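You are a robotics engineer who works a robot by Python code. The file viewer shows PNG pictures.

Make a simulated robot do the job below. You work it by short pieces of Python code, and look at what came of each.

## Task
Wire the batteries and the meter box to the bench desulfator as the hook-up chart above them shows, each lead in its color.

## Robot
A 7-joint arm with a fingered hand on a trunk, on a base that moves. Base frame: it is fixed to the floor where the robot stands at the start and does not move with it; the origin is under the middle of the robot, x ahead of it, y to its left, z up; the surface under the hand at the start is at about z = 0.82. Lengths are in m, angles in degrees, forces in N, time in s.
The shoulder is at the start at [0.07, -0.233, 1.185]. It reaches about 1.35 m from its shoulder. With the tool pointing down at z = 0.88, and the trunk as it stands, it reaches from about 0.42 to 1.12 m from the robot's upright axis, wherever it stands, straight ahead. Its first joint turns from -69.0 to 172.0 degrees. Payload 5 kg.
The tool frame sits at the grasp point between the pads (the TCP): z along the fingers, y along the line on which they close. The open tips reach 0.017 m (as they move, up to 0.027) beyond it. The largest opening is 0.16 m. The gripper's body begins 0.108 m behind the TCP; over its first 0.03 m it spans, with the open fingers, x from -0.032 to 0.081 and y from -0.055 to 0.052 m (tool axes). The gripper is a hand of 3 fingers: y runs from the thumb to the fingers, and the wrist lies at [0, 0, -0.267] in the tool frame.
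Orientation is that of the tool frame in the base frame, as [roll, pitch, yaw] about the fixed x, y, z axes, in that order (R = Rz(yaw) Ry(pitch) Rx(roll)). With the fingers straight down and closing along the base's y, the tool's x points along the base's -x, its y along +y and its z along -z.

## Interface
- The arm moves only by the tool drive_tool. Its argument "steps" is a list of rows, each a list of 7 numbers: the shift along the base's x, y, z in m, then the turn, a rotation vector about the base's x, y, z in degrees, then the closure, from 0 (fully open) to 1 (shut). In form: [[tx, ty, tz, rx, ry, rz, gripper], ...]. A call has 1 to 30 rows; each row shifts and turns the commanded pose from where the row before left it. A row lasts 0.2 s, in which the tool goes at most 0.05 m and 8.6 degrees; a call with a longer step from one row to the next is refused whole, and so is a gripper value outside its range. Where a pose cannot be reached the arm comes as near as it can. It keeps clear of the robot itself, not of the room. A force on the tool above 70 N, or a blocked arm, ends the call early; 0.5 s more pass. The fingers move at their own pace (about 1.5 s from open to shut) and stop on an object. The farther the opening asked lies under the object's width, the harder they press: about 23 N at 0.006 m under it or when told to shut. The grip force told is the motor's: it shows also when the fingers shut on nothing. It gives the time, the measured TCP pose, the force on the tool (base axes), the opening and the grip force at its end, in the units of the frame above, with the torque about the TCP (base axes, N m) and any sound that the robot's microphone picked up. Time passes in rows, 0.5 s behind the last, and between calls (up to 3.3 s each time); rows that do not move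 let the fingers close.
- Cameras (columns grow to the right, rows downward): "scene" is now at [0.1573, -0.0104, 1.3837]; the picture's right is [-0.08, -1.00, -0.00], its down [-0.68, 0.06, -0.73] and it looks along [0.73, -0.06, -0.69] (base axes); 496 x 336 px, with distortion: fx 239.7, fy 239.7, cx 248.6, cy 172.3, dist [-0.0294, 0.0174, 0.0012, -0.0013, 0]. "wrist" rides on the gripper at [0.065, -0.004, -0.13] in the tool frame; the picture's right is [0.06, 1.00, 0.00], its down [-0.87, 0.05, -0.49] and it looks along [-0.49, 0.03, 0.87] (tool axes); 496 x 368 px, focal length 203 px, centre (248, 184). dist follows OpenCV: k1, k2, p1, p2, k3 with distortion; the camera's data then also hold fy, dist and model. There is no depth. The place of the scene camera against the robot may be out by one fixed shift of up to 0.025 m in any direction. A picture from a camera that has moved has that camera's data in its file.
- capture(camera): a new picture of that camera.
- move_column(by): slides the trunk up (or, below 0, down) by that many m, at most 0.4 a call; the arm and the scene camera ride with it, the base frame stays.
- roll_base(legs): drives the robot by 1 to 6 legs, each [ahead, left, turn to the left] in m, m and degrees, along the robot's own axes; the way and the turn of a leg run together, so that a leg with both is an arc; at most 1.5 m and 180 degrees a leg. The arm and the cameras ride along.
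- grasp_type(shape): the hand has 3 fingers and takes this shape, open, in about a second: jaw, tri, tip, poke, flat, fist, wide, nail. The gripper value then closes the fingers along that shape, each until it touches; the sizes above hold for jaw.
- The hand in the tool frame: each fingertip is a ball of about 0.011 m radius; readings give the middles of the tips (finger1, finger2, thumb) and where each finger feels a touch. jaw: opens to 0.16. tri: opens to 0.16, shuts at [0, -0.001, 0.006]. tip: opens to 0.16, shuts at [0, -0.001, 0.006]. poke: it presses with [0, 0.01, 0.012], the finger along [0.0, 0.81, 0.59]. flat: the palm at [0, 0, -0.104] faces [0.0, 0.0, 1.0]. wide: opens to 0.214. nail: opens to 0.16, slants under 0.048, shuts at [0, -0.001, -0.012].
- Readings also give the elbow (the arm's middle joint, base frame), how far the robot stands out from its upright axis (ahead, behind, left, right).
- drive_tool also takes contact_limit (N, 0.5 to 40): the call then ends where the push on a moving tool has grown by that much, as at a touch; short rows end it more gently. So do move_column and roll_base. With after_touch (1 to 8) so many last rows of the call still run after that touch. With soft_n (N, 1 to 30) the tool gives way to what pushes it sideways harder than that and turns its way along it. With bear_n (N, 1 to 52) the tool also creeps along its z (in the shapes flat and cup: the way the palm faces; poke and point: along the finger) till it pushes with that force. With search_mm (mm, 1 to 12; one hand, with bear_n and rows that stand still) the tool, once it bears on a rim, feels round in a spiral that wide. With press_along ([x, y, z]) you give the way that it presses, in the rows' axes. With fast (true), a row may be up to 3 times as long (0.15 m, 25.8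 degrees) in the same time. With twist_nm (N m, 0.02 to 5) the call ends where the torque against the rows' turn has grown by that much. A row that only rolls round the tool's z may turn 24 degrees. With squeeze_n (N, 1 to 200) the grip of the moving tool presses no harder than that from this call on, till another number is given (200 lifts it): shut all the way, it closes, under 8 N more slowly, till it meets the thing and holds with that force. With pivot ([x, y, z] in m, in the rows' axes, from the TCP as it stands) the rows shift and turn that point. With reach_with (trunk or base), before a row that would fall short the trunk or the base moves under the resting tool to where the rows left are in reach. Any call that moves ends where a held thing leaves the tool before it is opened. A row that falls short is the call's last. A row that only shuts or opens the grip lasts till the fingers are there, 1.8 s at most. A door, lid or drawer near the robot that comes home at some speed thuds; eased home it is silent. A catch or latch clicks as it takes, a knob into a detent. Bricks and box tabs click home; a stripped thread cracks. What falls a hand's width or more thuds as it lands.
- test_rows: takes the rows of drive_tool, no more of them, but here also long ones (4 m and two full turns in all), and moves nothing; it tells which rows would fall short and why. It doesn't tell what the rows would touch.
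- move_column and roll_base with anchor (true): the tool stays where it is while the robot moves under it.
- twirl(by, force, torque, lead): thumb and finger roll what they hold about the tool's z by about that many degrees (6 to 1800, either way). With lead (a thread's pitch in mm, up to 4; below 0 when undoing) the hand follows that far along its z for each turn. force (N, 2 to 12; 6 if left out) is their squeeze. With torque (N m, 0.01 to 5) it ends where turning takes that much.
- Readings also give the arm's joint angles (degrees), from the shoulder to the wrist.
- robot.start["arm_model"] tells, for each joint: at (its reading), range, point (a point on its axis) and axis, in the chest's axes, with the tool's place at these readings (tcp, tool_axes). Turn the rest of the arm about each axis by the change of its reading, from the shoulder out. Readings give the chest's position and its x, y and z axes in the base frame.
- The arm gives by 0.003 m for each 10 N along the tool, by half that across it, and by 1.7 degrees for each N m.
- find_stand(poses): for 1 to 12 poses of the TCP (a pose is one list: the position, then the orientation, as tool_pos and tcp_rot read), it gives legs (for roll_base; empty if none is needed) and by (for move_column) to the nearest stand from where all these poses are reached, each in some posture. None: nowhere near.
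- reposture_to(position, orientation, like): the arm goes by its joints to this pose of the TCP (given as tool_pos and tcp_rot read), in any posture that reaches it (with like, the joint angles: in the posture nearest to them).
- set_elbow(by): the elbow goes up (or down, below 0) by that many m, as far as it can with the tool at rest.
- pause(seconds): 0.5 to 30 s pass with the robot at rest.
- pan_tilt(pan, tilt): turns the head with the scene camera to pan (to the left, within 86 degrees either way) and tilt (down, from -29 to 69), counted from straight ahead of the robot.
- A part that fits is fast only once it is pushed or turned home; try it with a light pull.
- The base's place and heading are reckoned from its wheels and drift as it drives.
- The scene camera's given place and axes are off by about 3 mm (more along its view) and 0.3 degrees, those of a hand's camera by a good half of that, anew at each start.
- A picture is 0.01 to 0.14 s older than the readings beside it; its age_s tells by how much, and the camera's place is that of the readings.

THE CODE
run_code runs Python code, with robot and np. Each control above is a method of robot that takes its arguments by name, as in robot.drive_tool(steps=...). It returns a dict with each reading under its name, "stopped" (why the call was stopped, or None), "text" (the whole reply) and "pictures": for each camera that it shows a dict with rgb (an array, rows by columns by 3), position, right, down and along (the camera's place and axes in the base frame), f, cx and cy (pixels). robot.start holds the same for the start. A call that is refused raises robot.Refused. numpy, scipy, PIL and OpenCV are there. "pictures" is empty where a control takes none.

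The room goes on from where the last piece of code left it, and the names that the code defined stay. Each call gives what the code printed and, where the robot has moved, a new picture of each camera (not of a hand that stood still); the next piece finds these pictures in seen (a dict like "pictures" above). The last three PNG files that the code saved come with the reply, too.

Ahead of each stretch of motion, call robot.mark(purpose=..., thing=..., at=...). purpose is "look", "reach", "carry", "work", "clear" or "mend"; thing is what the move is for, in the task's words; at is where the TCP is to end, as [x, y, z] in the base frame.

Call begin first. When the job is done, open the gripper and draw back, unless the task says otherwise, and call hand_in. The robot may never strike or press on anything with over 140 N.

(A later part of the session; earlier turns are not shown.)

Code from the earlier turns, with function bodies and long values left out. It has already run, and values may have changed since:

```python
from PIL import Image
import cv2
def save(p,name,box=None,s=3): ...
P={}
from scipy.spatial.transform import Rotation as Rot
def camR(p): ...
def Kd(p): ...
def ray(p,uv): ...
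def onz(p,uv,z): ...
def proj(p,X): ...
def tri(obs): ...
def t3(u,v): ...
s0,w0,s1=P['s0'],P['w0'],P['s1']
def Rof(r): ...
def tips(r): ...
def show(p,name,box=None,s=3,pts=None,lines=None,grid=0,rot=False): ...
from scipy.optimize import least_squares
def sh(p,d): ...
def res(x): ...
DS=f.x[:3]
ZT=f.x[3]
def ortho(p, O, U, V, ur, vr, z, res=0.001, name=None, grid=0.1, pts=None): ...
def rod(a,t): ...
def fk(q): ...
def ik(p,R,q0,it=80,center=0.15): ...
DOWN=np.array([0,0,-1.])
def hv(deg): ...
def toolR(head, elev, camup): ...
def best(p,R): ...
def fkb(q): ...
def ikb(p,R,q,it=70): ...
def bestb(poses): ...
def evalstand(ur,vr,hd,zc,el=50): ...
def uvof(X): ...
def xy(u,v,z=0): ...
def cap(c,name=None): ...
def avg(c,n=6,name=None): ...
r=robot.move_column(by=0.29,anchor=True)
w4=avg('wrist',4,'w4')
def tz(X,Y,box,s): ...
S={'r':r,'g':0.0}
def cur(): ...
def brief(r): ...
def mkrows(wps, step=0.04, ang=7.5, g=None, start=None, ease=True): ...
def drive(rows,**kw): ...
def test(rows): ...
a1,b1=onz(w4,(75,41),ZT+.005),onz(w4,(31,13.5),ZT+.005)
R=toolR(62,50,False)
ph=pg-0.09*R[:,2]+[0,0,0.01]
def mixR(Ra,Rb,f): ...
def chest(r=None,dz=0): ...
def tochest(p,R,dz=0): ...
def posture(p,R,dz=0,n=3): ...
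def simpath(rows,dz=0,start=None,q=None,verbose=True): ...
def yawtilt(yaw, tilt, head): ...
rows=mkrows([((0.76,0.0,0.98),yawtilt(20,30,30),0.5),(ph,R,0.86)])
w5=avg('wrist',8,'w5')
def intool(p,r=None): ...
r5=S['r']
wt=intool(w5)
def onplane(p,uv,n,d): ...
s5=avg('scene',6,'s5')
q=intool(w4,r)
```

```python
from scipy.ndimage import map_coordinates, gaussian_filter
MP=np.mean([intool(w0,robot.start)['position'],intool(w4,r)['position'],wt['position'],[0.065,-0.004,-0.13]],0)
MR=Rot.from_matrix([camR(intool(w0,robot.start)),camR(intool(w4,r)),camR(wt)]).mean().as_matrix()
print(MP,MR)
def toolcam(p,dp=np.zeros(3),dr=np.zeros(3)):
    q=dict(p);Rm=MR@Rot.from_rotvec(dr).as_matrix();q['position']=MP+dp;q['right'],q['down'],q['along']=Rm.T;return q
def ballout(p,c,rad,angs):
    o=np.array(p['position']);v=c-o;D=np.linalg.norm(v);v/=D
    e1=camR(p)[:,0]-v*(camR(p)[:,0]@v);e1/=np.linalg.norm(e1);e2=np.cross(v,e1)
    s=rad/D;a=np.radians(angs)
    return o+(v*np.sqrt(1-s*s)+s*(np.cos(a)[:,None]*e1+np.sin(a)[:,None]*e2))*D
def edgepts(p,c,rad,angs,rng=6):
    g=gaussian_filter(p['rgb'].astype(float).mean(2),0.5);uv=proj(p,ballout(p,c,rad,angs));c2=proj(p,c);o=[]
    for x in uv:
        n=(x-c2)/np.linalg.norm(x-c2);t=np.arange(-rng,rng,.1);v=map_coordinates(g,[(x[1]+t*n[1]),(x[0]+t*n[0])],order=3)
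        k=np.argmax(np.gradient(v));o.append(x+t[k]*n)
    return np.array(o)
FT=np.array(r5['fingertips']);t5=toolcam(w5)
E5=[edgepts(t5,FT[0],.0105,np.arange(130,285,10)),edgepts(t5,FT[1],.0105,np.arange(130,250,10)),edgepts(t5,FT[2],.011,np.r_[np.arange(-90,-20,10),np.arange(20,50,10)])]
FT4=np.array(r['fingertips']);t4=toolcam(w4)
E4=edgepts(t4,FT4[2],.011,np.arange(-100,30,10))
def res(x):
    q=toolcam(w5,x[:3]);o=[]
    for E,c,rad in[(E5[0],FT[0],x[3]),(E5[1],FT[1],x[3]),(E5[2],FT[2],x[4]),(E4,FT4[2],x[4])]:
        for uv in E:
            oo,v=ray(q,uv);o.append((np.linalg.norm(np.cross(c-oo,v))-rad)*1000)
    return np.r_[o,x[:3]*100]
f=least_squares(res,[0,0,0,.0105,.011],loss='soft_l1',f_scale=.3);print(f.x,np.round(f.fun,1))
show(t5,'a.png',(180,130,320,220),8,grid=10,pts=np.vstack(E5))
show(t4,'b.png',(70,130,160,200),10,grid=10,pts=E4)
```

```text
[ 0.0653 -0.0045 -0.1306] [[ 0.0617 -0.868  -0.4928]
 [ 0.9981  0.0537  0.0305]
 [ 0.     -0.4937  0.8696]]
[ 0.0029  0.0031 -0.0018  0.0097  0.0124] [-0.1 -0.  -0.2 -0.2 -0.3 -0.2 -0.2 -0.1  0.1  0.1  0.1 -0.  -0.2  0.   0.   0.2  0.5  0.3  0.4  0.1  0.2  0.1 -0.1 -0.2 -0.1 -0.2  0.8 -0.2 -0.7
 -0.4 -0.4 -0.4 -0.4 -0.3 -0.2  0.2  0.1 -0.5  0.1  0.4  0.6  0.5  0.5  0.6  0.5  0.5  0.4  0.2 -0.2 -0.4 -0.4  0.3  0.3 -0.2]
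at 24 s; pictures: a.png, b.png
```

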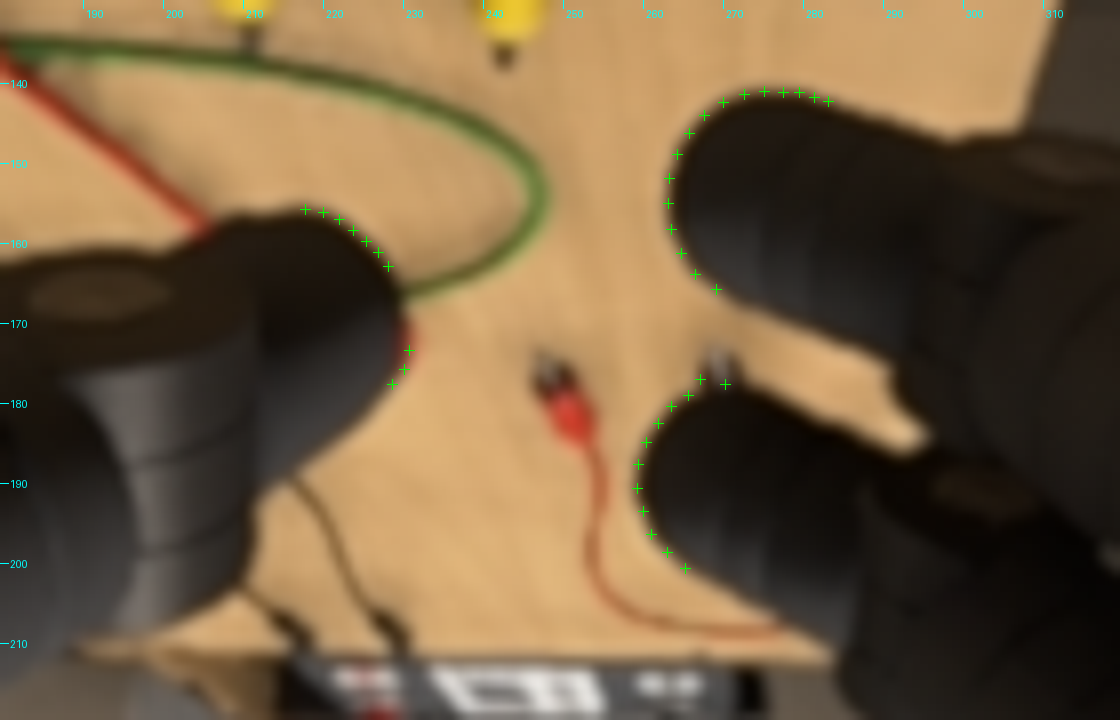

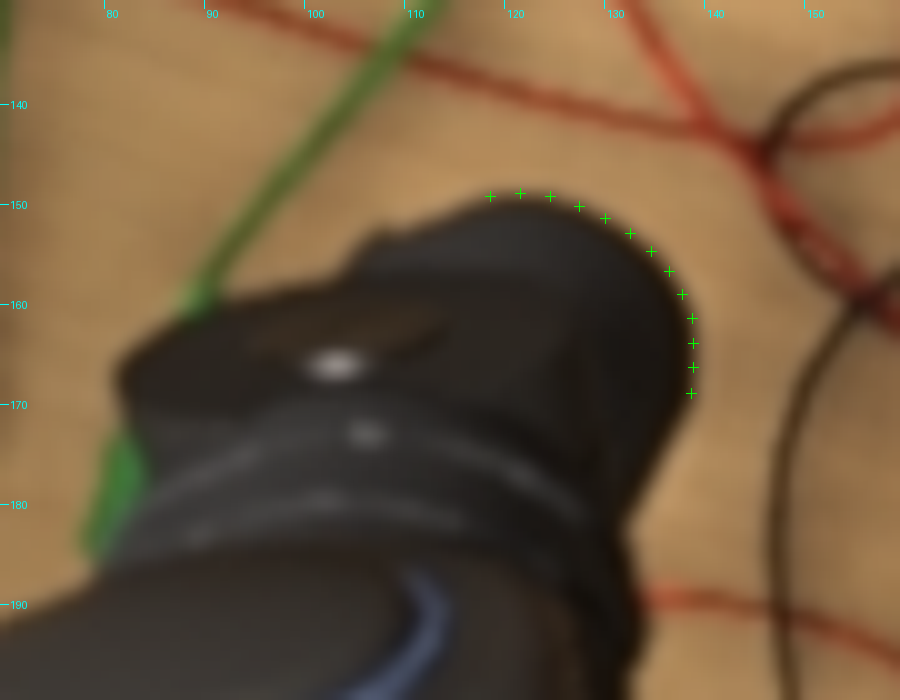

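```python
DP=np.array([0.0025,0.0027,-0.0012])
def fused(p,r):
    # tool pose from the arm's reading and from the camera's reading, averaged
    Ra=Rof(r);pa=np.array(r['tool_pos'],float)
    Rb=camR(p)@MR.T;Rm=Rot.from_matrix([Ra,Rb]).mean().as_matrix()
    pb=np.array(p['position'])-Rm@MP
    return (pa+pb)/2,Rm
def wcam(p,r=None):
    r=r or S['r'];t,R=fused(p,r);q=dict(p);q['position']=t+R@(MP+DP);q['right'],q['down'],q['along']=(R@MR).T
    q['tp']=t;q['tR']=R;q['r']={k:v for k,v in r.items() if k!='pictures'};return q
def wavg(name=None,n=8):
    ps=[cap('wrist') for i in range(n)];p=dict(ps[0]);p['rgb']=np.clip(np.mean([q['rgb'].astype(float) for q in ps],0)+.5,0,255).astype('u1')
    p=wcam(p)
    if name:P[name]=p
    return p
def tcam(p): return toolcam(p,DP)
RP=0.0056;LB=0.026;LT=0.041;LP=0.016;RT=0.0030
def circ(c,d,rad,n=24):
    e1=np.cross(d,[0.13,0.27,1]);e1/=np.linalg.norm(e1);e2=np.cross(d,e1);a=np.linspace(0,2*np.pi,n,endpoint=False)
    return c+rad*(np.cos(a)[:,None]*e1+np.sin(a)[:,None]*e2)
def hull(uv):
    h=cv2.convexHull(uv.astype('f4'))[:,0];return np.vstack([h,h[:1]])
def plugout(p,s,d,dims=None):
    rp,lb,lt,rt=dims or (RP,LB,LT,RT)
    body=hull(proj(p,np.vstack([circ(s,d,rp),circ(s-lb*d,d,rp),circ(s-lt*d,d,rt)])))
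    pin=hull(proj(p,np.vstack([circ(s,d,.002),circ(s+(LP-.0015)*d,d,.002),circ(s+LP*d,d,.001)])))
    return body,pin
def cmask(rgb,col):
    a=rgb.astype(float);R_,G_,B_=a[...,0],a[...,1],a[...,2];s=a.sum(2)+50
    if col=='yellow':return np.clip(((np.minimum(G_,R_)-B_)/s-0.14)/0.11,0,1)
    if col=='red':return np.clip(((R_-G_)/s-0.13)/0.22,0,1)
    if col=='green':return np.clip(((G_-R_)/s+0.04)/0.2,0,1)
    if col=='blue':return np.clip(((B_-R_)/s+0.08)/0.3,0,1)
    if col=='black':return np.clip((125-R_)/65,0,1)
def rendpoly(poly,box,ss=6,sig=0.8):
    m=np.zeros(((box[3]-box[1])*ss,(box[2]-box[0])*ss),'u1')
    cv2.fillConvexPoly(m,np.round(((poly-np.array(box[:2])+.5)*ss-.5)*16).astype('i4'),255,cv2.LINE_AA,4)
    m=cv2.resize(m.astype('f4')/255,(box[2]-box[0],box[3]-box[1]),interpolation=cv2.INTER_AREA)
    return cv2.GaussianBlur(m,(0,0),sig)
def fitsil(views,col,fun,x0,scale,margin=7,prior=None,dimsf=None):
    # views: list of cameras; fun(x,i)->(s,d)
    x0=np.array(x0,float);scale=np.array(scale,float);x=np.zeros(len(x0))
    for sig,mg in((2.0,margin),(0.8,3)):
        D=[]
        for i,p in enumerate(views):
            s,d=fun(x0+x*scale,i);b,_=plugout(p,s,d)
            box=[int(max(b[:,0].min()-mg-3,0)),int(max(b[:,1].min()-mg-3,0)),int(min(b[:,0].max()+mg+4,p['rgb'].shape[1])),int(min(b[:,1].max()+mg+4,p['rgb'].shape[0]))]
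            M=cmask(p['rgb'],col).astype('f4')
            if sig>1:M=cv2.GaussianBlur(M,(0,0),np.sqrt(sig**2-.64))
            W=cv2.dilate((rendpoly(b,box)>.3).astype('u1'),np.ones((2*mg+1,2*mg+1),'u1')).astype(float)
            if 'occ' in p:W=W*(1-p['occ'][box[1]:box[3],box[0]:box[2]])
            D.append((box,M[box[1]:box[3],box[0]:box[2]],W))
        def res(x):
            o=[];xx=x0+x*scale
            for i,p in enumerate(views):
                box,M,W=D[i];s,d=fun(xx,i);dims=dimsf(xx) if dimsf else None
                m=rendpoly(plugout(p,s,d,dims)[0],box,sig=sig)
                cb=rendpoly(hull(proj(p,np.vstack([circ(s-LT*d,d,.0017),circ(s-(LT+.012)*d,d,.0017)]))),box,sig=sig)
                o.append(((np.minimum(m+cb,1)-M)*W).ravel())
            if prior is not None:o.append(prior(xx))
            return np.concatenate(o)
        def jac(x):
            return np.array([(res(x+e*.25)-res(x-e*.25))/.5 for e in np.eye(len(x))]).T
        f=least_squares(res,x,jac,max_nfev=20,loss='soft_l1',f_scale=.4);x=f.x
    return x0+x*scale,np.sqrt(np.mean(f.fun**2))
def fittable(views,col,s0,hd0,z):
    fun=lambda x,i:(np.array([x[0],x[1],z]),hv(x[2]))
    x,e=fitsil(views,col,fun,[s0[0],s0[1],hd0],[.001,.001,2]);return np.array([x[0],x[1],z]),x[2],e
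def showplug(p,s,d,name,half=45,sc=9,extra=None,pts=None,rot=False):
    b,pin=plugout(p,s,d);c=np.vstack([b,pin]);c=(c.min(0)+c.max(0))/2
    return show(p,name,(c[0]-half,c[1]-half,c[0]+half,c[1]+half),sc,lines=[b,pin]+(extra or []),grid=10,pts=pts,rot=rot)
def side(ims,name):
    W=sum(i.width for i in ims);H=max(i.height for i in ims);o=Image.new('RGB',(W,H));x=0
    for i in ims:o.paste(i,(x,0));x+=i.width
    o.save(name)
W5=wcam(w5,r5);W4=wcam(w4,r)
s_=a1-LP*hv(60.4)
fun=lambda x,i:(x[:3],hv(x[3]))
x,e=fitsil([W5,W4],'yellow',fun,[*s_,60.4,RP,LB,LT],[.001,.001,.001,2,.0005,.002,.001],dimsf=lambda x:(x[4],x[5],x[6],RT));print(x,e)
s2_=onz(W5,(27.5+23,63.5),ZT+.005);
xr,e=fitsil([W5],'red',lambda x,i:(np.array([x[0],x[1],.8295]),hv(x[2])),[*s2_[:2],-103,RP,LB,LT],[.001,.001,2,.0005,.002,.001],dimsf=lambda x:(x[3],x[4],x[5],RT));print(xr,e)
side([showplug(W5,x[:3],hv(x[3]),None,30,8),showplug(W4,x[:3],hv(x[3]),None,30,8),showplug(W5,np.array([*xr[:2],.8295]),hv(xr[2]),None,40,6)],'a.png')
```

```text
[ 0.5878 -0.1662  0.8244 61.0809  0.0057  0.025   0.0374] 0.10092798835614576
[   0.6889   -0.3062 -102.1651    0.0047    0.0257    0.0373] 0.09418982968657331
at 24 s; pictures: a.png
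```

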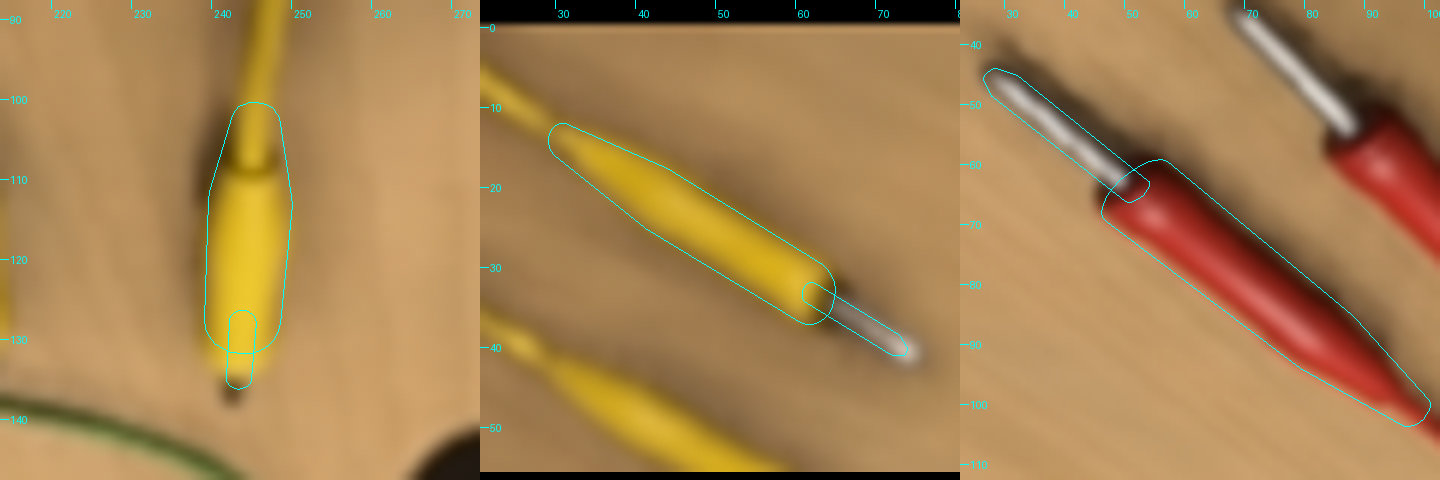

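```python
def Gframe(a=45,sx=1):
    n=np.array([sx*0.485,0.8745,0]);m=np.array([-sx*0.8745,0.485,0]);z=np.array([0,0,1.]);a=np.radians(a)
    d=np.cos(a)*z+np.sin(a)*m;w=np.sin(a)*z-np.cos(a)*m
    return d,n,w
def pickR(hd,a=45,sx=1):
    d,n,w=Gframe(a,sx);dw=hv(hd);nw=sx*np.cross([0,0,1],dw)
    return np.array([dw,nw,DOWN]).T@np.array([d,n,w])
def Pc(a=45,sx=1):
    d,n,w=Gframe(a,sx);return np.array([sx*0.0075,0,0.0057])+0.0007*n+0.0057*w
GB=0.016
def pickpose(s,hd,a=45,sx=1,gb=None):
    R=pickR(hd,a,sx);return np.array(s)-(gb or GB)*hv(hd)-R@Pc(a,sx),R
LB=0.025;LT=0.038;RP=0.0054
sY,hY,e=fittable([W5],'yellow',x[:3],x[3],0.8275);print(sY,hY,e)
pp,Rp=pickpose(sY,hY);print(pp,np.linalg.det(Rp))
robot.mark(purpose="reach", thing="yellow lead, first plug", at=list(map(float,pp)))
rows=mkrows([(pp+[0,0,0.025],Rp,0.9)],step=0.03);test(rows)
drive(rows)
W6=wavg('W6')
show(W6,'a.png',(150,60,350,230),6,grid=10,pts=tips(S['r']),lines=list(plugout(W6,sY,hv(hY))))
```

```text
[ 0.5879 -0.1672  0.8275] 61.06243130819163 0.0615753709246464
[ 0.5842 -0.1828  0.8419] 0.9999752500000002
5 every row is in reach
fingertips at the last pose, as now bent (base frame): [[0.562, -0.168, 0.86], [0.584, -0.158, 0.879], [0.599, -0.197, 0.856]]
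pos [0.5839, -0.1843, 0.8679] rot [154.1, 38.3, -156.8] F [-0.4, -0.1, -0.9] M [0.02, -0.03, 0.01] open 0.0169 gf 0.0 q [120.7, 119.5, -144.5, 98.9, -56.4, 25.5, -49.5] STOP: None
    fingertips: [[0.0151, 0.019, 0.0056], [-0.0155, 0.0189, 0.0058], [-0.0002, -0.02, 0.0055]]
    joints allow a turn about the tool's z of: [230.0, -130.0]
at 26 s; pictures: scene, wrist, a.png
```

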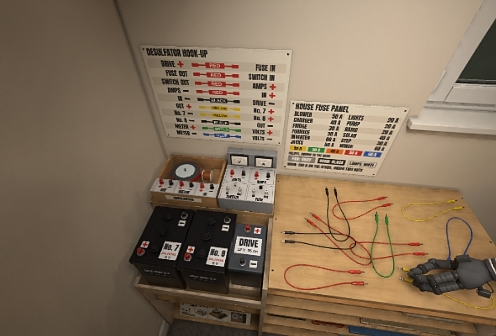

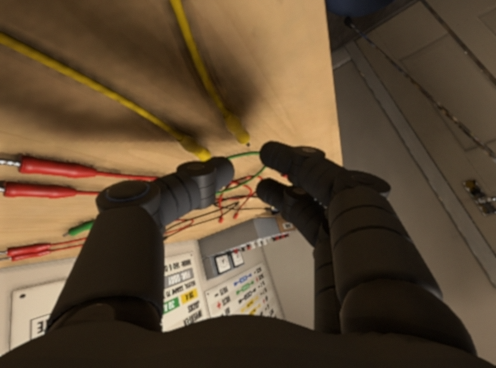

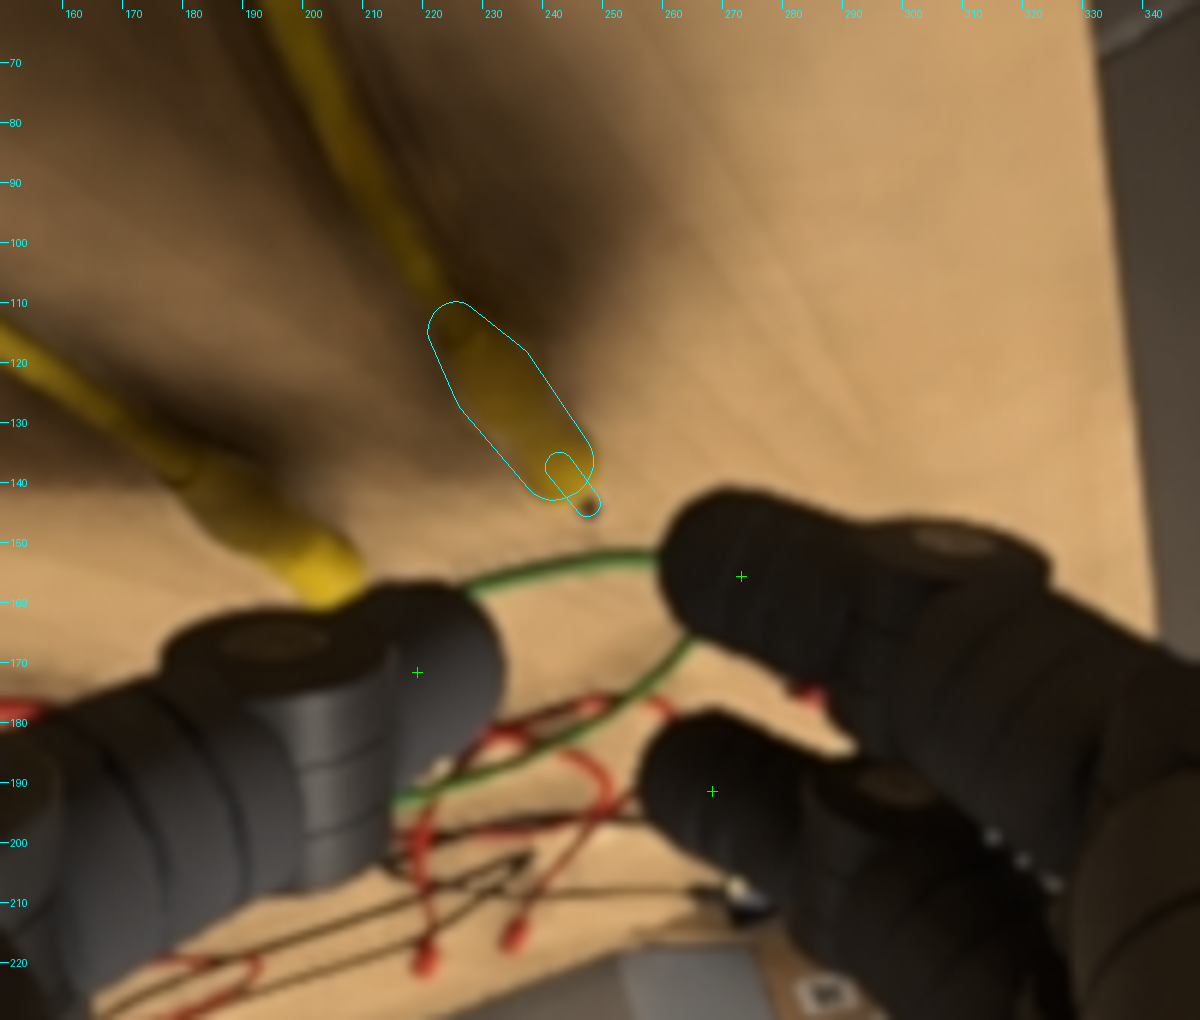

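```python
x,e=fitsil([W5,W6],'yellow',lambda x,i:(x[:3],hv(x[3])),[*sY,hY],[.001,.001,.001,2]);print(x,e)
pp,Rp=pickpose(sY,hY)
rows=mkrows([(pp+[0,0,0.010],Rp,0.92)],step=0.02)+[[0,0,-0.002,0,0,0,0.92]]*8
r=drive(rows,contact_limit=3)
print(pp,tips(r))
W7=wavg('W7')
show(W7,'a.png',(180,100,320,220),8,grid=10,pts=tips(S['r']),lines=list(plugout(W7,sY,hv(hY))))
```

```text
[ 0.5904 -0.1633  0.825  60.1619] 0.12141560923272056
pos [0.5843, -0.1846, 0.8443] rot [154.4, 38.1, -156.9] F [-0.1, 0.7, 1.3] M [0.0, -0.02, -0.02] open 0.0126 gf 0.1 q [131.1, 125.7, -145.9, 96.0, -66.7, 19.6, -54.6] STOP: stopped in row 6: the force on the tool changed by as much as was asked; the commanded pose now lies on the row's line, as far along as the tool got
    fingertips: [[0.015, 0.0171, 0.0063], [-0.0152, 0.0164, 0.0061], [0.0, -0.0183, 0.0046]]
    touch: [-, -, [0.0066, -0.0202, 0.0192]]
    joints allow a turn about the tool's z of: [230.0, -110.0]
    stopped in row 6: the force on the tool changed by as much as was asked; the commanded pose now lies on the row's line, as far along as the tool got
[ 0.5842 -0.1828  0.8419] [[ 0.5654 -0.173   0.8364]
 [ 0.5876 -0.1643  0.8549]
 [ 0.5968 -0.195   0.8348]]
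at 28 s; pictures: scene, wrist, a.png
```

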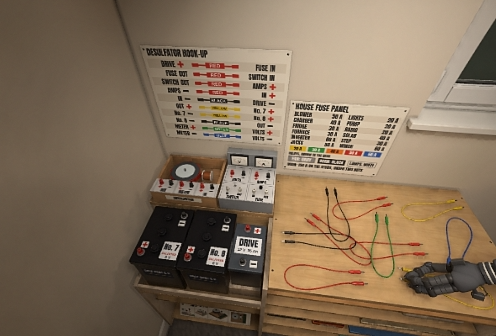

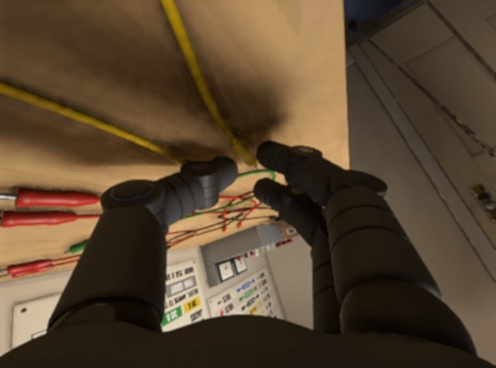

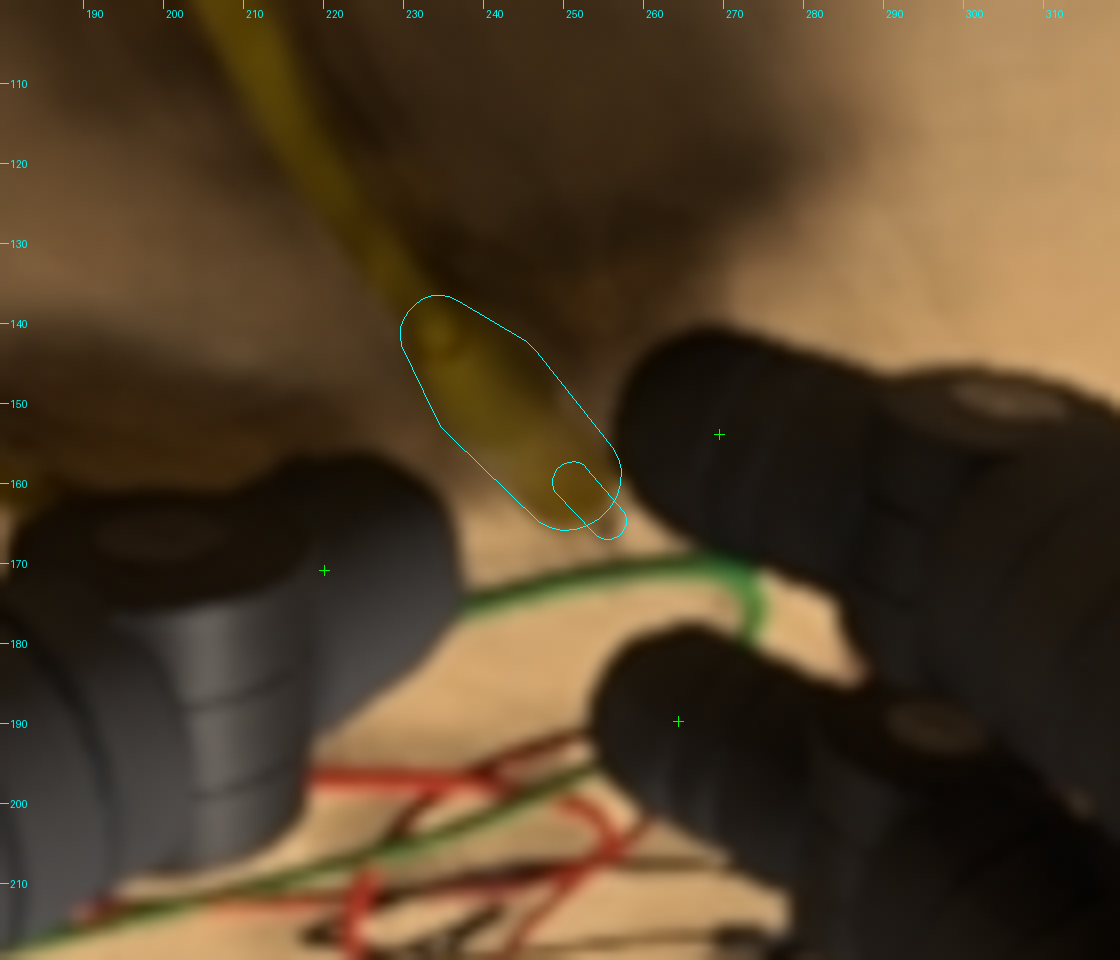

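```python
ZT=0.820;ZP=ZT+0.0055
sY,hY,e=fittable([W5,W6,W7],'yellow',[0.5904,-0.1633],60.5,ZP);print(sY,hY,e)
for W in(W5,W6,W7):print(fittable([W],'yellow',[0.5904,-0.1633],60.5,ZP))
d=hv(hY);rv=-2.0*d
print(np.degrees(Rot.from_rotvec(np.radians(rv)).apply(np.cross([0,0,1],d))[2]))
robot.mark(purpose="reach", thing="yellow lead, first plug", at=[0.586,-0.181,0.841])
rows=[[*(0.004*d),0,0,0,0.92],[0,0,-0.0012,*(rv/2),0.945],[0,0,-0.0012,*(rv/2),0.97],[0,0,0,0,0,0,1.0],[0,0,0,0,0,0,1.0]]
rows=[list(map(float,x)) for x in rows]
r=drive(rows)
W8=wavg('W8')
robot.mark(purpose="carry", thing="yellow lead, first plug", at=[0.586,-0.181,0.87])
r=drive([[0,0,0.004,0,0,0,1],[0,0,0.008,0,0,0,1],[0,0,0.012,0,0,0,1]])
W9=wavg('W9')
side([show(W,None,(200,115,300,215),7,grid=10,pts=tips(W['r'])) for W in(W8,W9)],'a.png')
```

```text
[ 0.5898 -0.1646  0.8255] 60.22221004135626 0.15479571709007006
(array([ 0.5892, -0.1649,  0.8255]), np.float64(61.00913726680185), np.float64(0.07020191096548474))
(array([ 0.5904, -0.1635,  0.8255]), np.float64(59.64863958823347), np.float64(0.13601019077841545))
(array([ 0.5905, -0.1655,  0.8255]), np.float64(59.21672477187318), np.float64(0.17727240364899421))
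-1.9995938681840395
pos [0.5867, -0.1784, 0.8435] rot [156.2, 39.2, -156.0] F [-0.8, -0.3, 4.0] M [0.03, 0.07, 0.02] open 0.0021 gf 4.9 q [130.9, 126.5, -145.8, 96.9, -65.4, 18.9, -55.3] STOP: None
    mean force: [-0.48, 0.88, 3.76]
    fingertips: [[0.0144, 0.0103, 0.0048], [-0.0147, 0.0073, 0.0045], [-0.0005, -0.0077, 0.0027]]
    touch: [[0.0193, 0.0066, 0.0162], -, [0.0081, -0.0047, 0.0082]]
    joints allow a turn about the tool's z of: [230.0, -110.0]
pos [0.5856, -0.1788, 0.8522] rot [156.2, 39.3, -155.9] F [0.5, 0.5, 0.5] M [0.0, -0.01, 0.0] open 0.0 gf 11.5 q [130.3, 126.7, -144.7, 97.7, -65.7, 18.9, -54.9] STOP: stopped in row 3: the held thing left the tool; the commanded pose is now the measured one
    fingertips: [[0.0152, 0.0063, 0.0048], [-0.0147, 0.0058, 0.0049], [0.0002, -0.0066, 0.0027]]
    joints allow a turn about the tool's z of: [230.0, -120.0]
    stopped in row 3: the held thing left the tool; the commanded pose is now the measured one
at 31 s; pictures: scene, wrist, a.png
```

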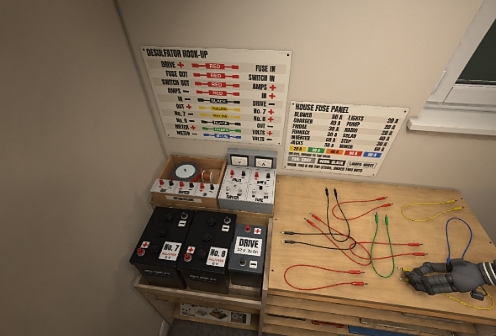

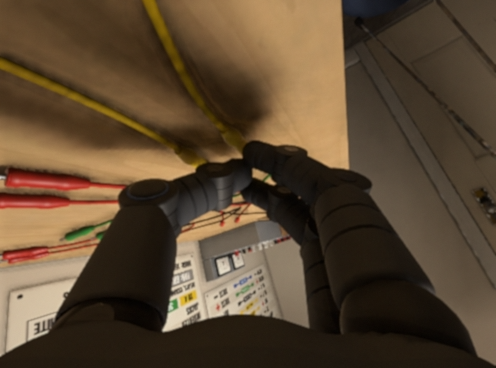

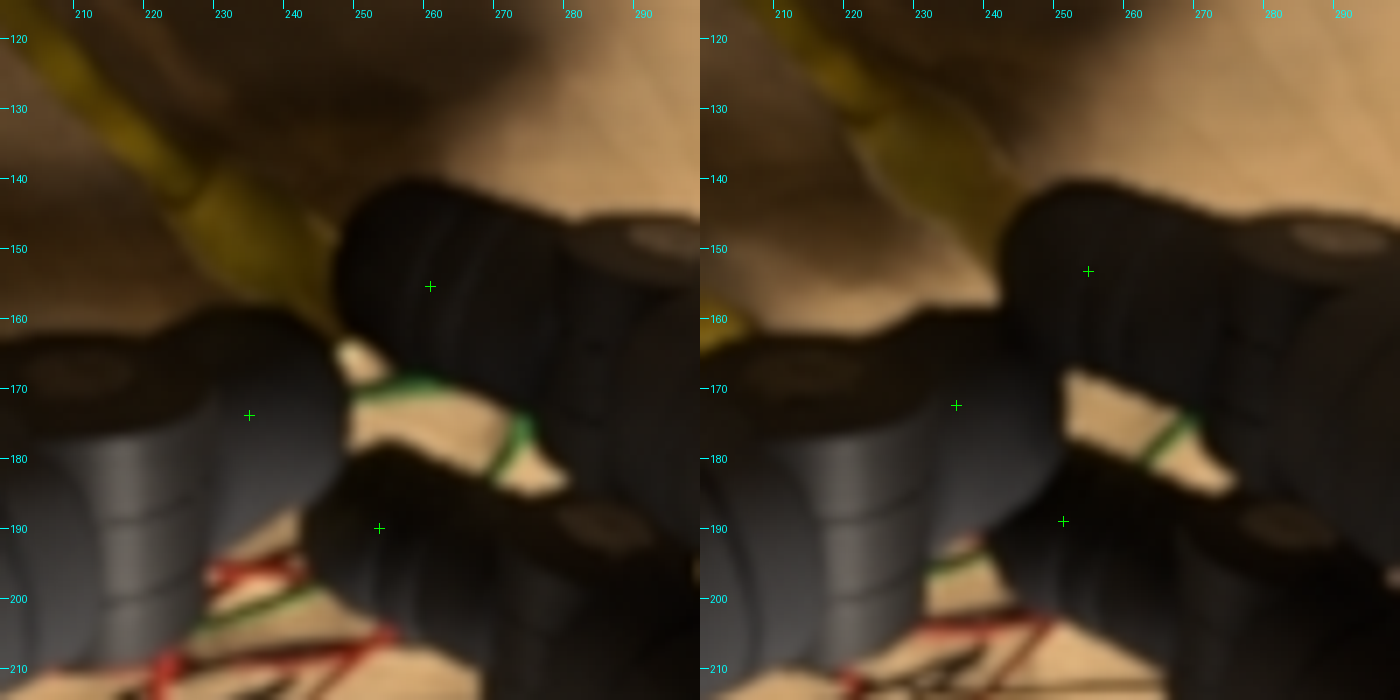

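```python
p,R=cur()
robot.mark(purpose="mend", thing="yellow lead, first plug", at=list(map(float,p+[0,0,0.05])))
S['g']=1.0
drive(mkrows([(p+[0,0,0.05],Rp,0.9)],step=0.03))
brief(robot.grasp_type(shape='nail'))
r=drive([[0,0,0,0,0,0,0.92]])
W10=wavg('W10');s6=avg('scene',4,'s6')
side([show(W10,None,(170,110,330,240),5,grid=10,pts=tips(r)),show(sh(s6,DS),None,(385,235,465,315),8,grid=10,pts=tips(r))],'a.png')
```

```text
pos [0.5864, -0.1778, 0.9014] rot [154.5, 38.0, -156.9] F [0.3, -0.1, -0.1] M [0.05, -0.01, -0.04] open 0.0157 gf 0.1 q [127.9, 126.2, -138.6, 101.4, -69.6, 19.5, -50.3] STOP: None
    fingertips: [[0.0142, 0.0191, 0.0072], [-0.0153, 0.019, 0.0075], [-0.0006, -0.02, 0.0053]]
    joints allow a turn about the tool's z of: [220.0, -130.0]
pos [0.5867, -0.1779, 0.9012] rot [154.4, 38.2, -157.0] F [1.5, 0.6, -0.1] M [0.02, -0.01, 0.05] open 0.159 gf 0.1 q [127.9, 126.1, -138.7, 101.2, -69.6, 19.7, -50.4] STOP: None
    fingertips: [[0.0149, 0.0871, 0.0066], [-0.0155, 0.0874, 0.008], [0.0007, -0.0902, 0.005]]
pos [0.5867, -0.1779, 0.9012] rot [154.4, 38.2, -157.0] F [-0.5, -0.3, -0.3] M [0.0, 0.01, -0.01] open 0.0134 gf 0.1 q [127.9, 126.1, -138.7, 101.2, -69.6, 19.7, -50.4] STOP: None
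    mean force: [0.11, -0.06, 0.11]
    fingertips: [[0.0152, 0.0179, -0.0115], [-0.0152, 0.017, -0.0118], [0.0005, -0.0173, -0.0135]]
    joints allow a turn about the tool's z of: [220.0, -130.0]
noise 0.6025447858783977
at 36 s; pictures: scene, wrist, a.png
```

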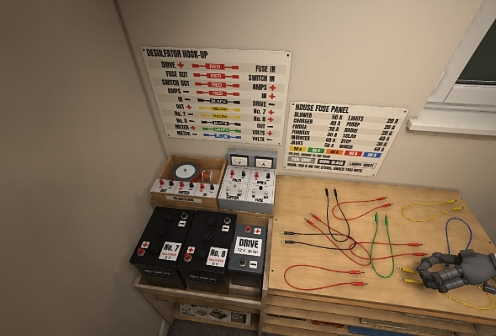

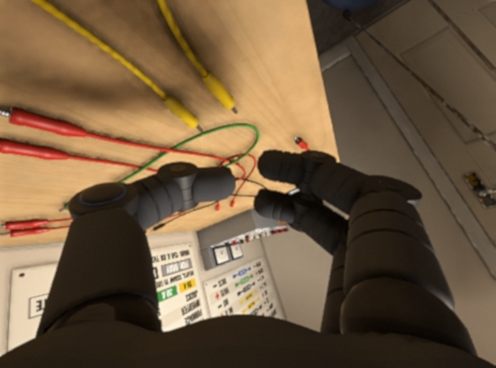

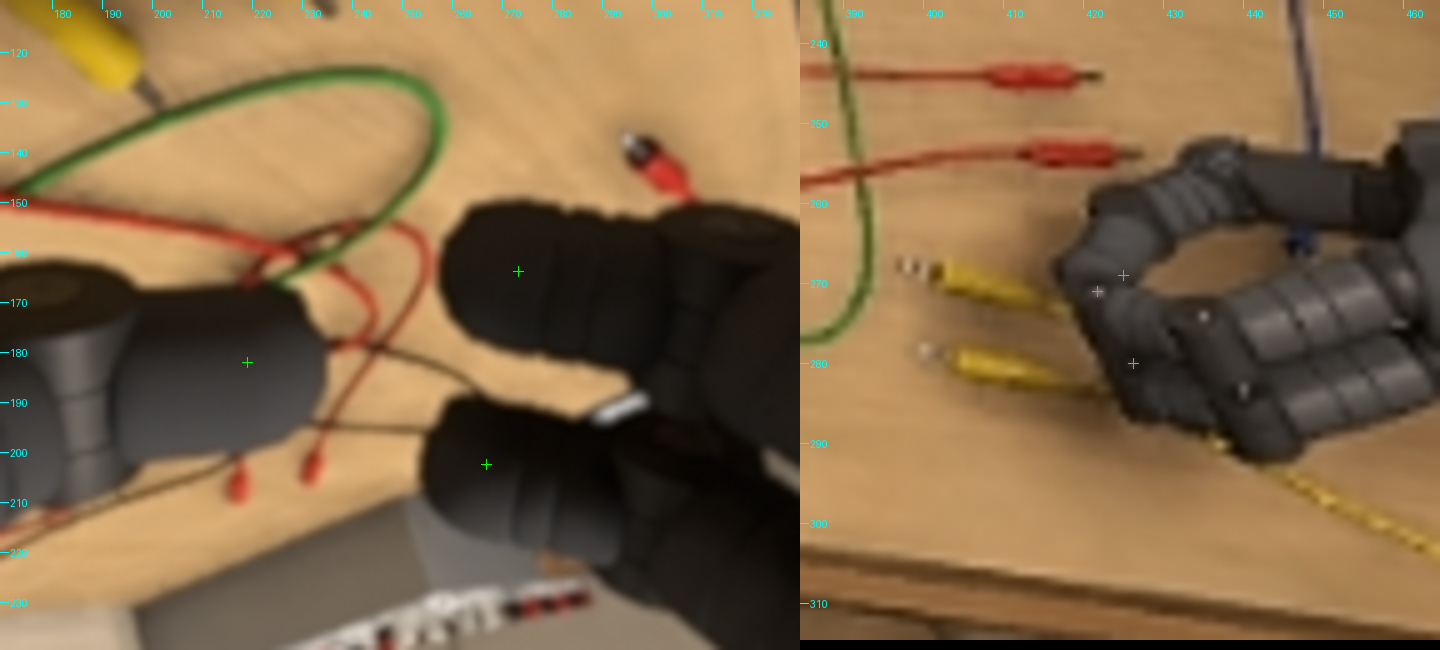

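```python
W10=wavg('W10',24);t=tcam(W10)
def gam(p,g=0.5,k=1):
    q=dict(p);q['rgb']=np.clip(255*(k*p['rgb']/255.)**g,0,255).astype('u1');return q
for n,uv,x in[('thumb DIP',(179,167),.0135),('thumb PIP',(97,198),.0155),('nail corner',(226,166.5),.0066),('f1 DIP',(315,155),.027),('f1 PIP',(390,185),.029),('f2 DIP',(306,197),-.003)]:
    print(n,onplane(t,uv,(1,0,0),x))
show(gam(t),'a.png',(150,135,340,235),8,grid=10,pts=S['r']['fingertips'])
show(gam(tcam(W9)),'b.png',(180,130,320,220),8,grid=10,pts=W9['r']['fingertips'])
```

```text
thumb DIP [ 0.0135 -0.0404 -0.0197]
thumb PIP [ 0.0155 -0.0638 -0.0589]
nail corner [ 0.0066 -0.0137 -0.0004]
f1 DIP [ 0.027   0.0395 -0.0217]
f1 PIP [ 0.029   0.0605 -0.0577]
f2 DIP [-0.003   0.0408 -0.0201]
at 36 s; pictures: a.png, b.png
```

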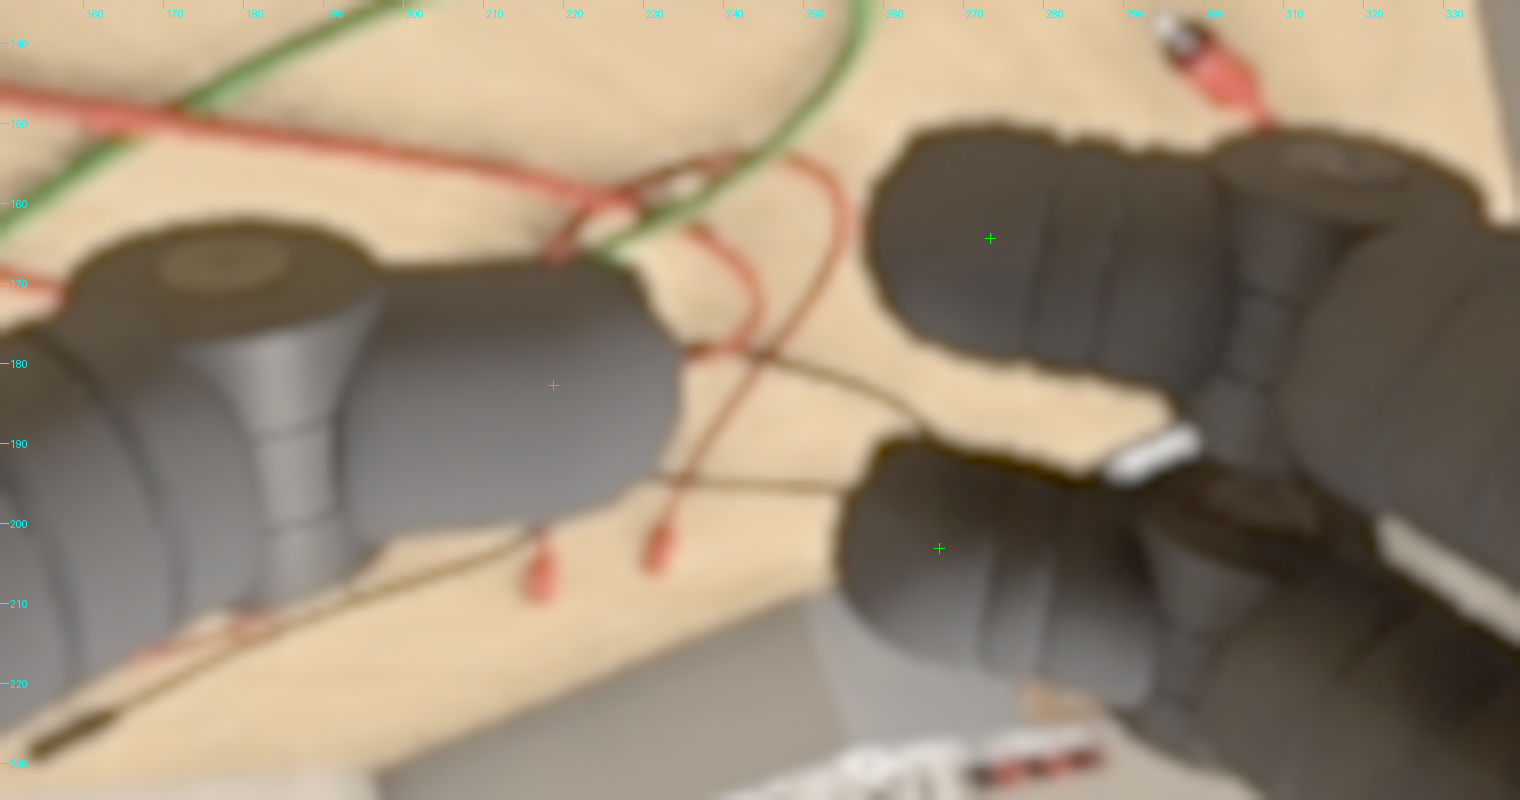

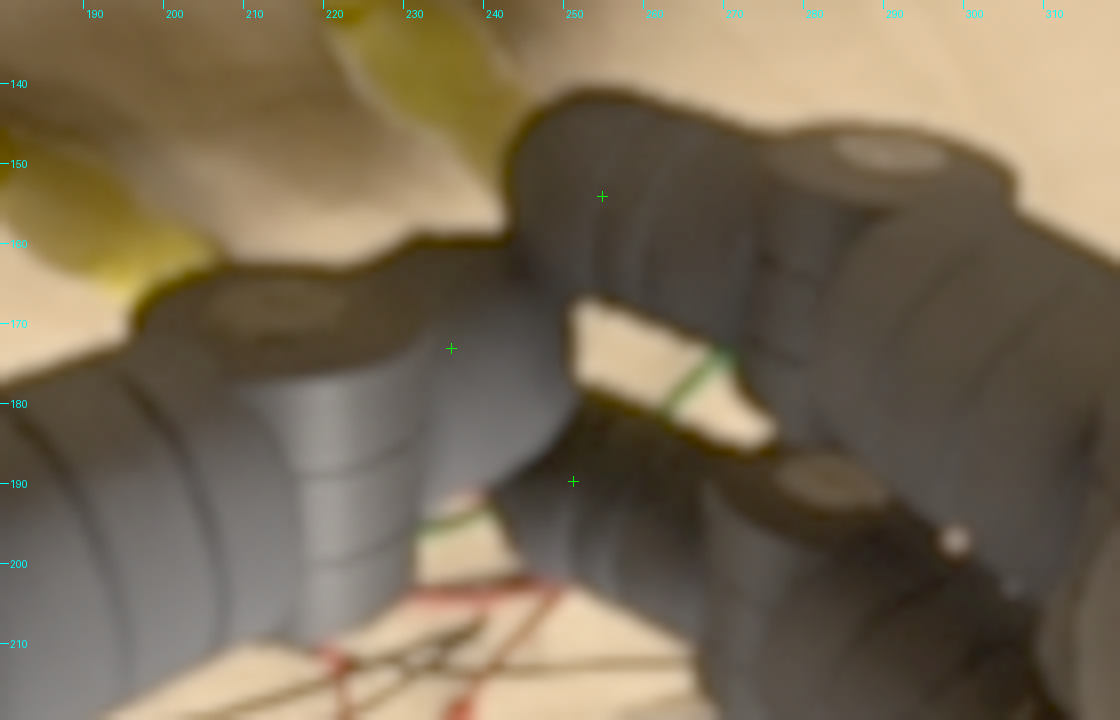

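```python
AA=47.;KK=30.
def Gframe(a=None,k=None):
    a=np.radians(a or AA);k=np.radians(k or KK)
    n=np.array([np.sin(k),np.cos(k),0]);m=np.array([-np.cos(k),np.sin(k),0]);z=np.array([0,0,1.])
    return np.cos(a)*z+np.sin(a)*m,n,np.sin(a)*z-np.cos(a)*m
def pickR(hd,a=None,k=None):
    d,n,w=Gframe(a,k);dw=hv(hd);nw=np.cross([0,0,1],dw)
    return np.array([dw,nw,DOWN]).T@np.array([d,n,w])
def Pc(a=None,k=None):
    d,n,w=Gframe(a,k);return np.array([0.0075,0,-0.0126])+0.008*w
GB=0.018
def pickpose(s,hd,a=None,k=None,gb=None):
    R=pickR(hd,a,k);return np.array(s)-(gb or GB)*hv(hd)-R@Pc(a,k),R
ZT=0.8205;ZP=ZT+0.005;RP=0.0051
sY,hY,e=fittable([W10],'yellow',sY,hY,ZP);print(sY,hY,e)
pp,Rp=pickpose(sY,hY);print(pp)
robot.mark(purpose="reach", thing="yellow lead, first plug", at=list(map(float,pp)))
S['g']=0.92
drive(mkrows([(pp+[0,0,0.012],Rp,0.92)],step=0.025))
r=drive([[0,0,-0.002,0,0,0,0.92]]*8,contact_limit=3)
print(tips(r))
W11=wavg('W11')
side([showplug(W10,sY,hv(hY),None,40,7),show(gam(W11,.7),None,(195,115,305,215),7,grid=10,pts=tips(S['r']),lines=list(plugout(W11,sY,hv(hY))))],'a.png')
```

```text
[ 0.5899 -0.1645  0.8255] 64.7798105673931 0.06511453067861872
[ 0.5913 -0.1703  0.8287]
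pos [0.5898, -0.1726, 0.843] rot [154.8, 36.5, -153.8] F [-0.1, -0.7, 3.8] M [-0.13, -0.06, -0.03] open 0.0129 gf 0.0 q [138.4, 128.8, -146.0, 95.0, -75.8, 13.9, -57.5] STOP: None
    fingertips: [[0.0152, 0.0179, -0.0115], [-0.0152, 0.017, -0.0118], [0.0005, -0.0173, -0.0135]]
    touch: [-, -, [0.0046, -0.0429, -0.0078]]
    joints allow a turn about the tool's z of: [230.0, -110.0]
pos [0.5901, -0.1728, 0.8428] rot [155.1, 36.3, -153.5] F [-0.4, -0.7, 3.4] M [-0.1, -0.07, -0.04] open 0.0136 gf 0.0 q [138.4, 129.0, -145.6, 95.3, -75.9, 13.4, -57.5] STOP: stopped in row 2: the force on the tool changed by as much as was asked; the commanded pose now lies on the row's line, as far along as the tool got
    fingertips: [[0.0152, 0.0179, -0.0115], [-0.0152, 0.017, -0.0118], [0.0006, -0.0184, -0.0128]]
    touch: [-, -, [0.0057, -0.0423, -0.0083]]
    joints allow a turn about the tool's z of: [230.0, -110.0]
    stopped in row 2: the force on the tool changed by as much as was asked; the commanded pose now lies on the row's line, as far along as the tool got
[[ 0.5645 -0.1728  0.8483]
 [ 0.5869 -0.1627  0.8662]
 [ 0.5975 -0.1938  0.8456]]
at 38 s; pictures: scene, wrist, a.png
```

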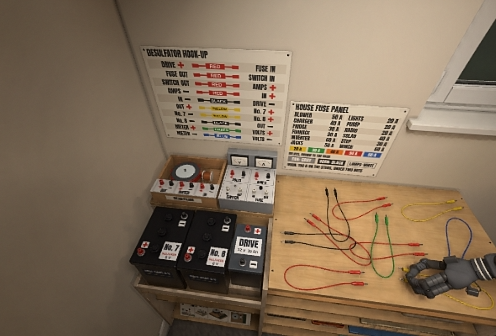

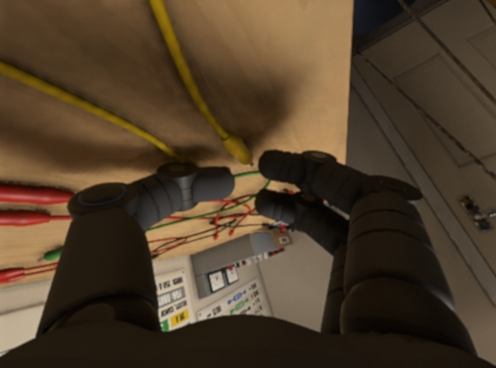

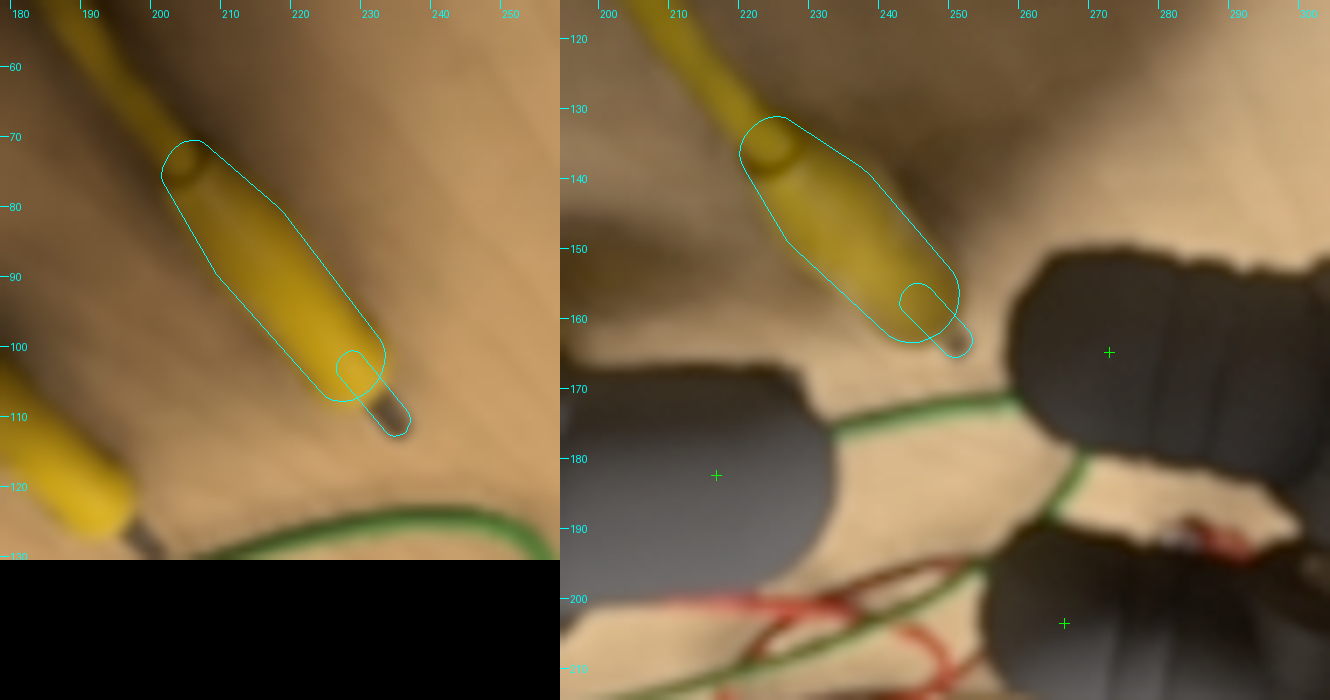

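```python
AA=50.;KK=27.
s0_=onz(W10,(193,122),ZP)
sY2,hY2,e=fittable([W10],'yellow',s0_,68,ZP);print(sY2,hY2,e)
print(fittable([W5],'yellow',sY2,hY2,ZP))
pp,Rp=pickpose(sY2,hY2);print(pp)
p,R=cur()
robot.mark(purpose="mend", thing="yellow lead, its other plug", at=list(map(float,pp)))
drive(mkrows([(p+[0.005,-0.002,0.018],R,0.92),(pp+[0,0,0.028],Rp,0.92)],step=0.02))
W12=wavg('W12')
sY2,hY2,e=fittable([W12],'yellow',sY2,hY2,ZP);print(sY2,hY2,e)
show(gam(W12,.7),'a.png',(130,70,330,220),5,grid=10,pts=tips(S['r']),lines=list(plugout(W12,sY2,hv(hY2))))
```

```text
[ 0.6246 -0.1824  0.8255] 60.18794297665305 0.0594446615046274
(array([ 0.6236, -0.1837,  0.8255]), np.float64(60.36719229520748), np.float64(0.06595246779205231))
[ 0.6251 -0.1882  0.8281]
pos [0.623, -0.1824, 0.8531] rot [158.4, 34.8, -153.3] F [0.6, -0.3, -0.1] M [0.03, 0.01, 0.0] open 0.0132 gf 0.1 q [139.6, 126.7, -146.6, 96.5, -73.4, 11.0, -53.2] STOP: None
    fingertips: [[0.0152, 0.0179, -0.0115], [-0.0152, 0.017, -0.0118], [-0.0003, -0.0178, -0.0131]]
    joints allow a turn about the tool's z of: [220.0, -110.0]
[ 0.6235 -0.1824  0.8255] 59.9805724092572 0.06320952865563297
at 39 s; pictures: scene, wrist, a.png
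```

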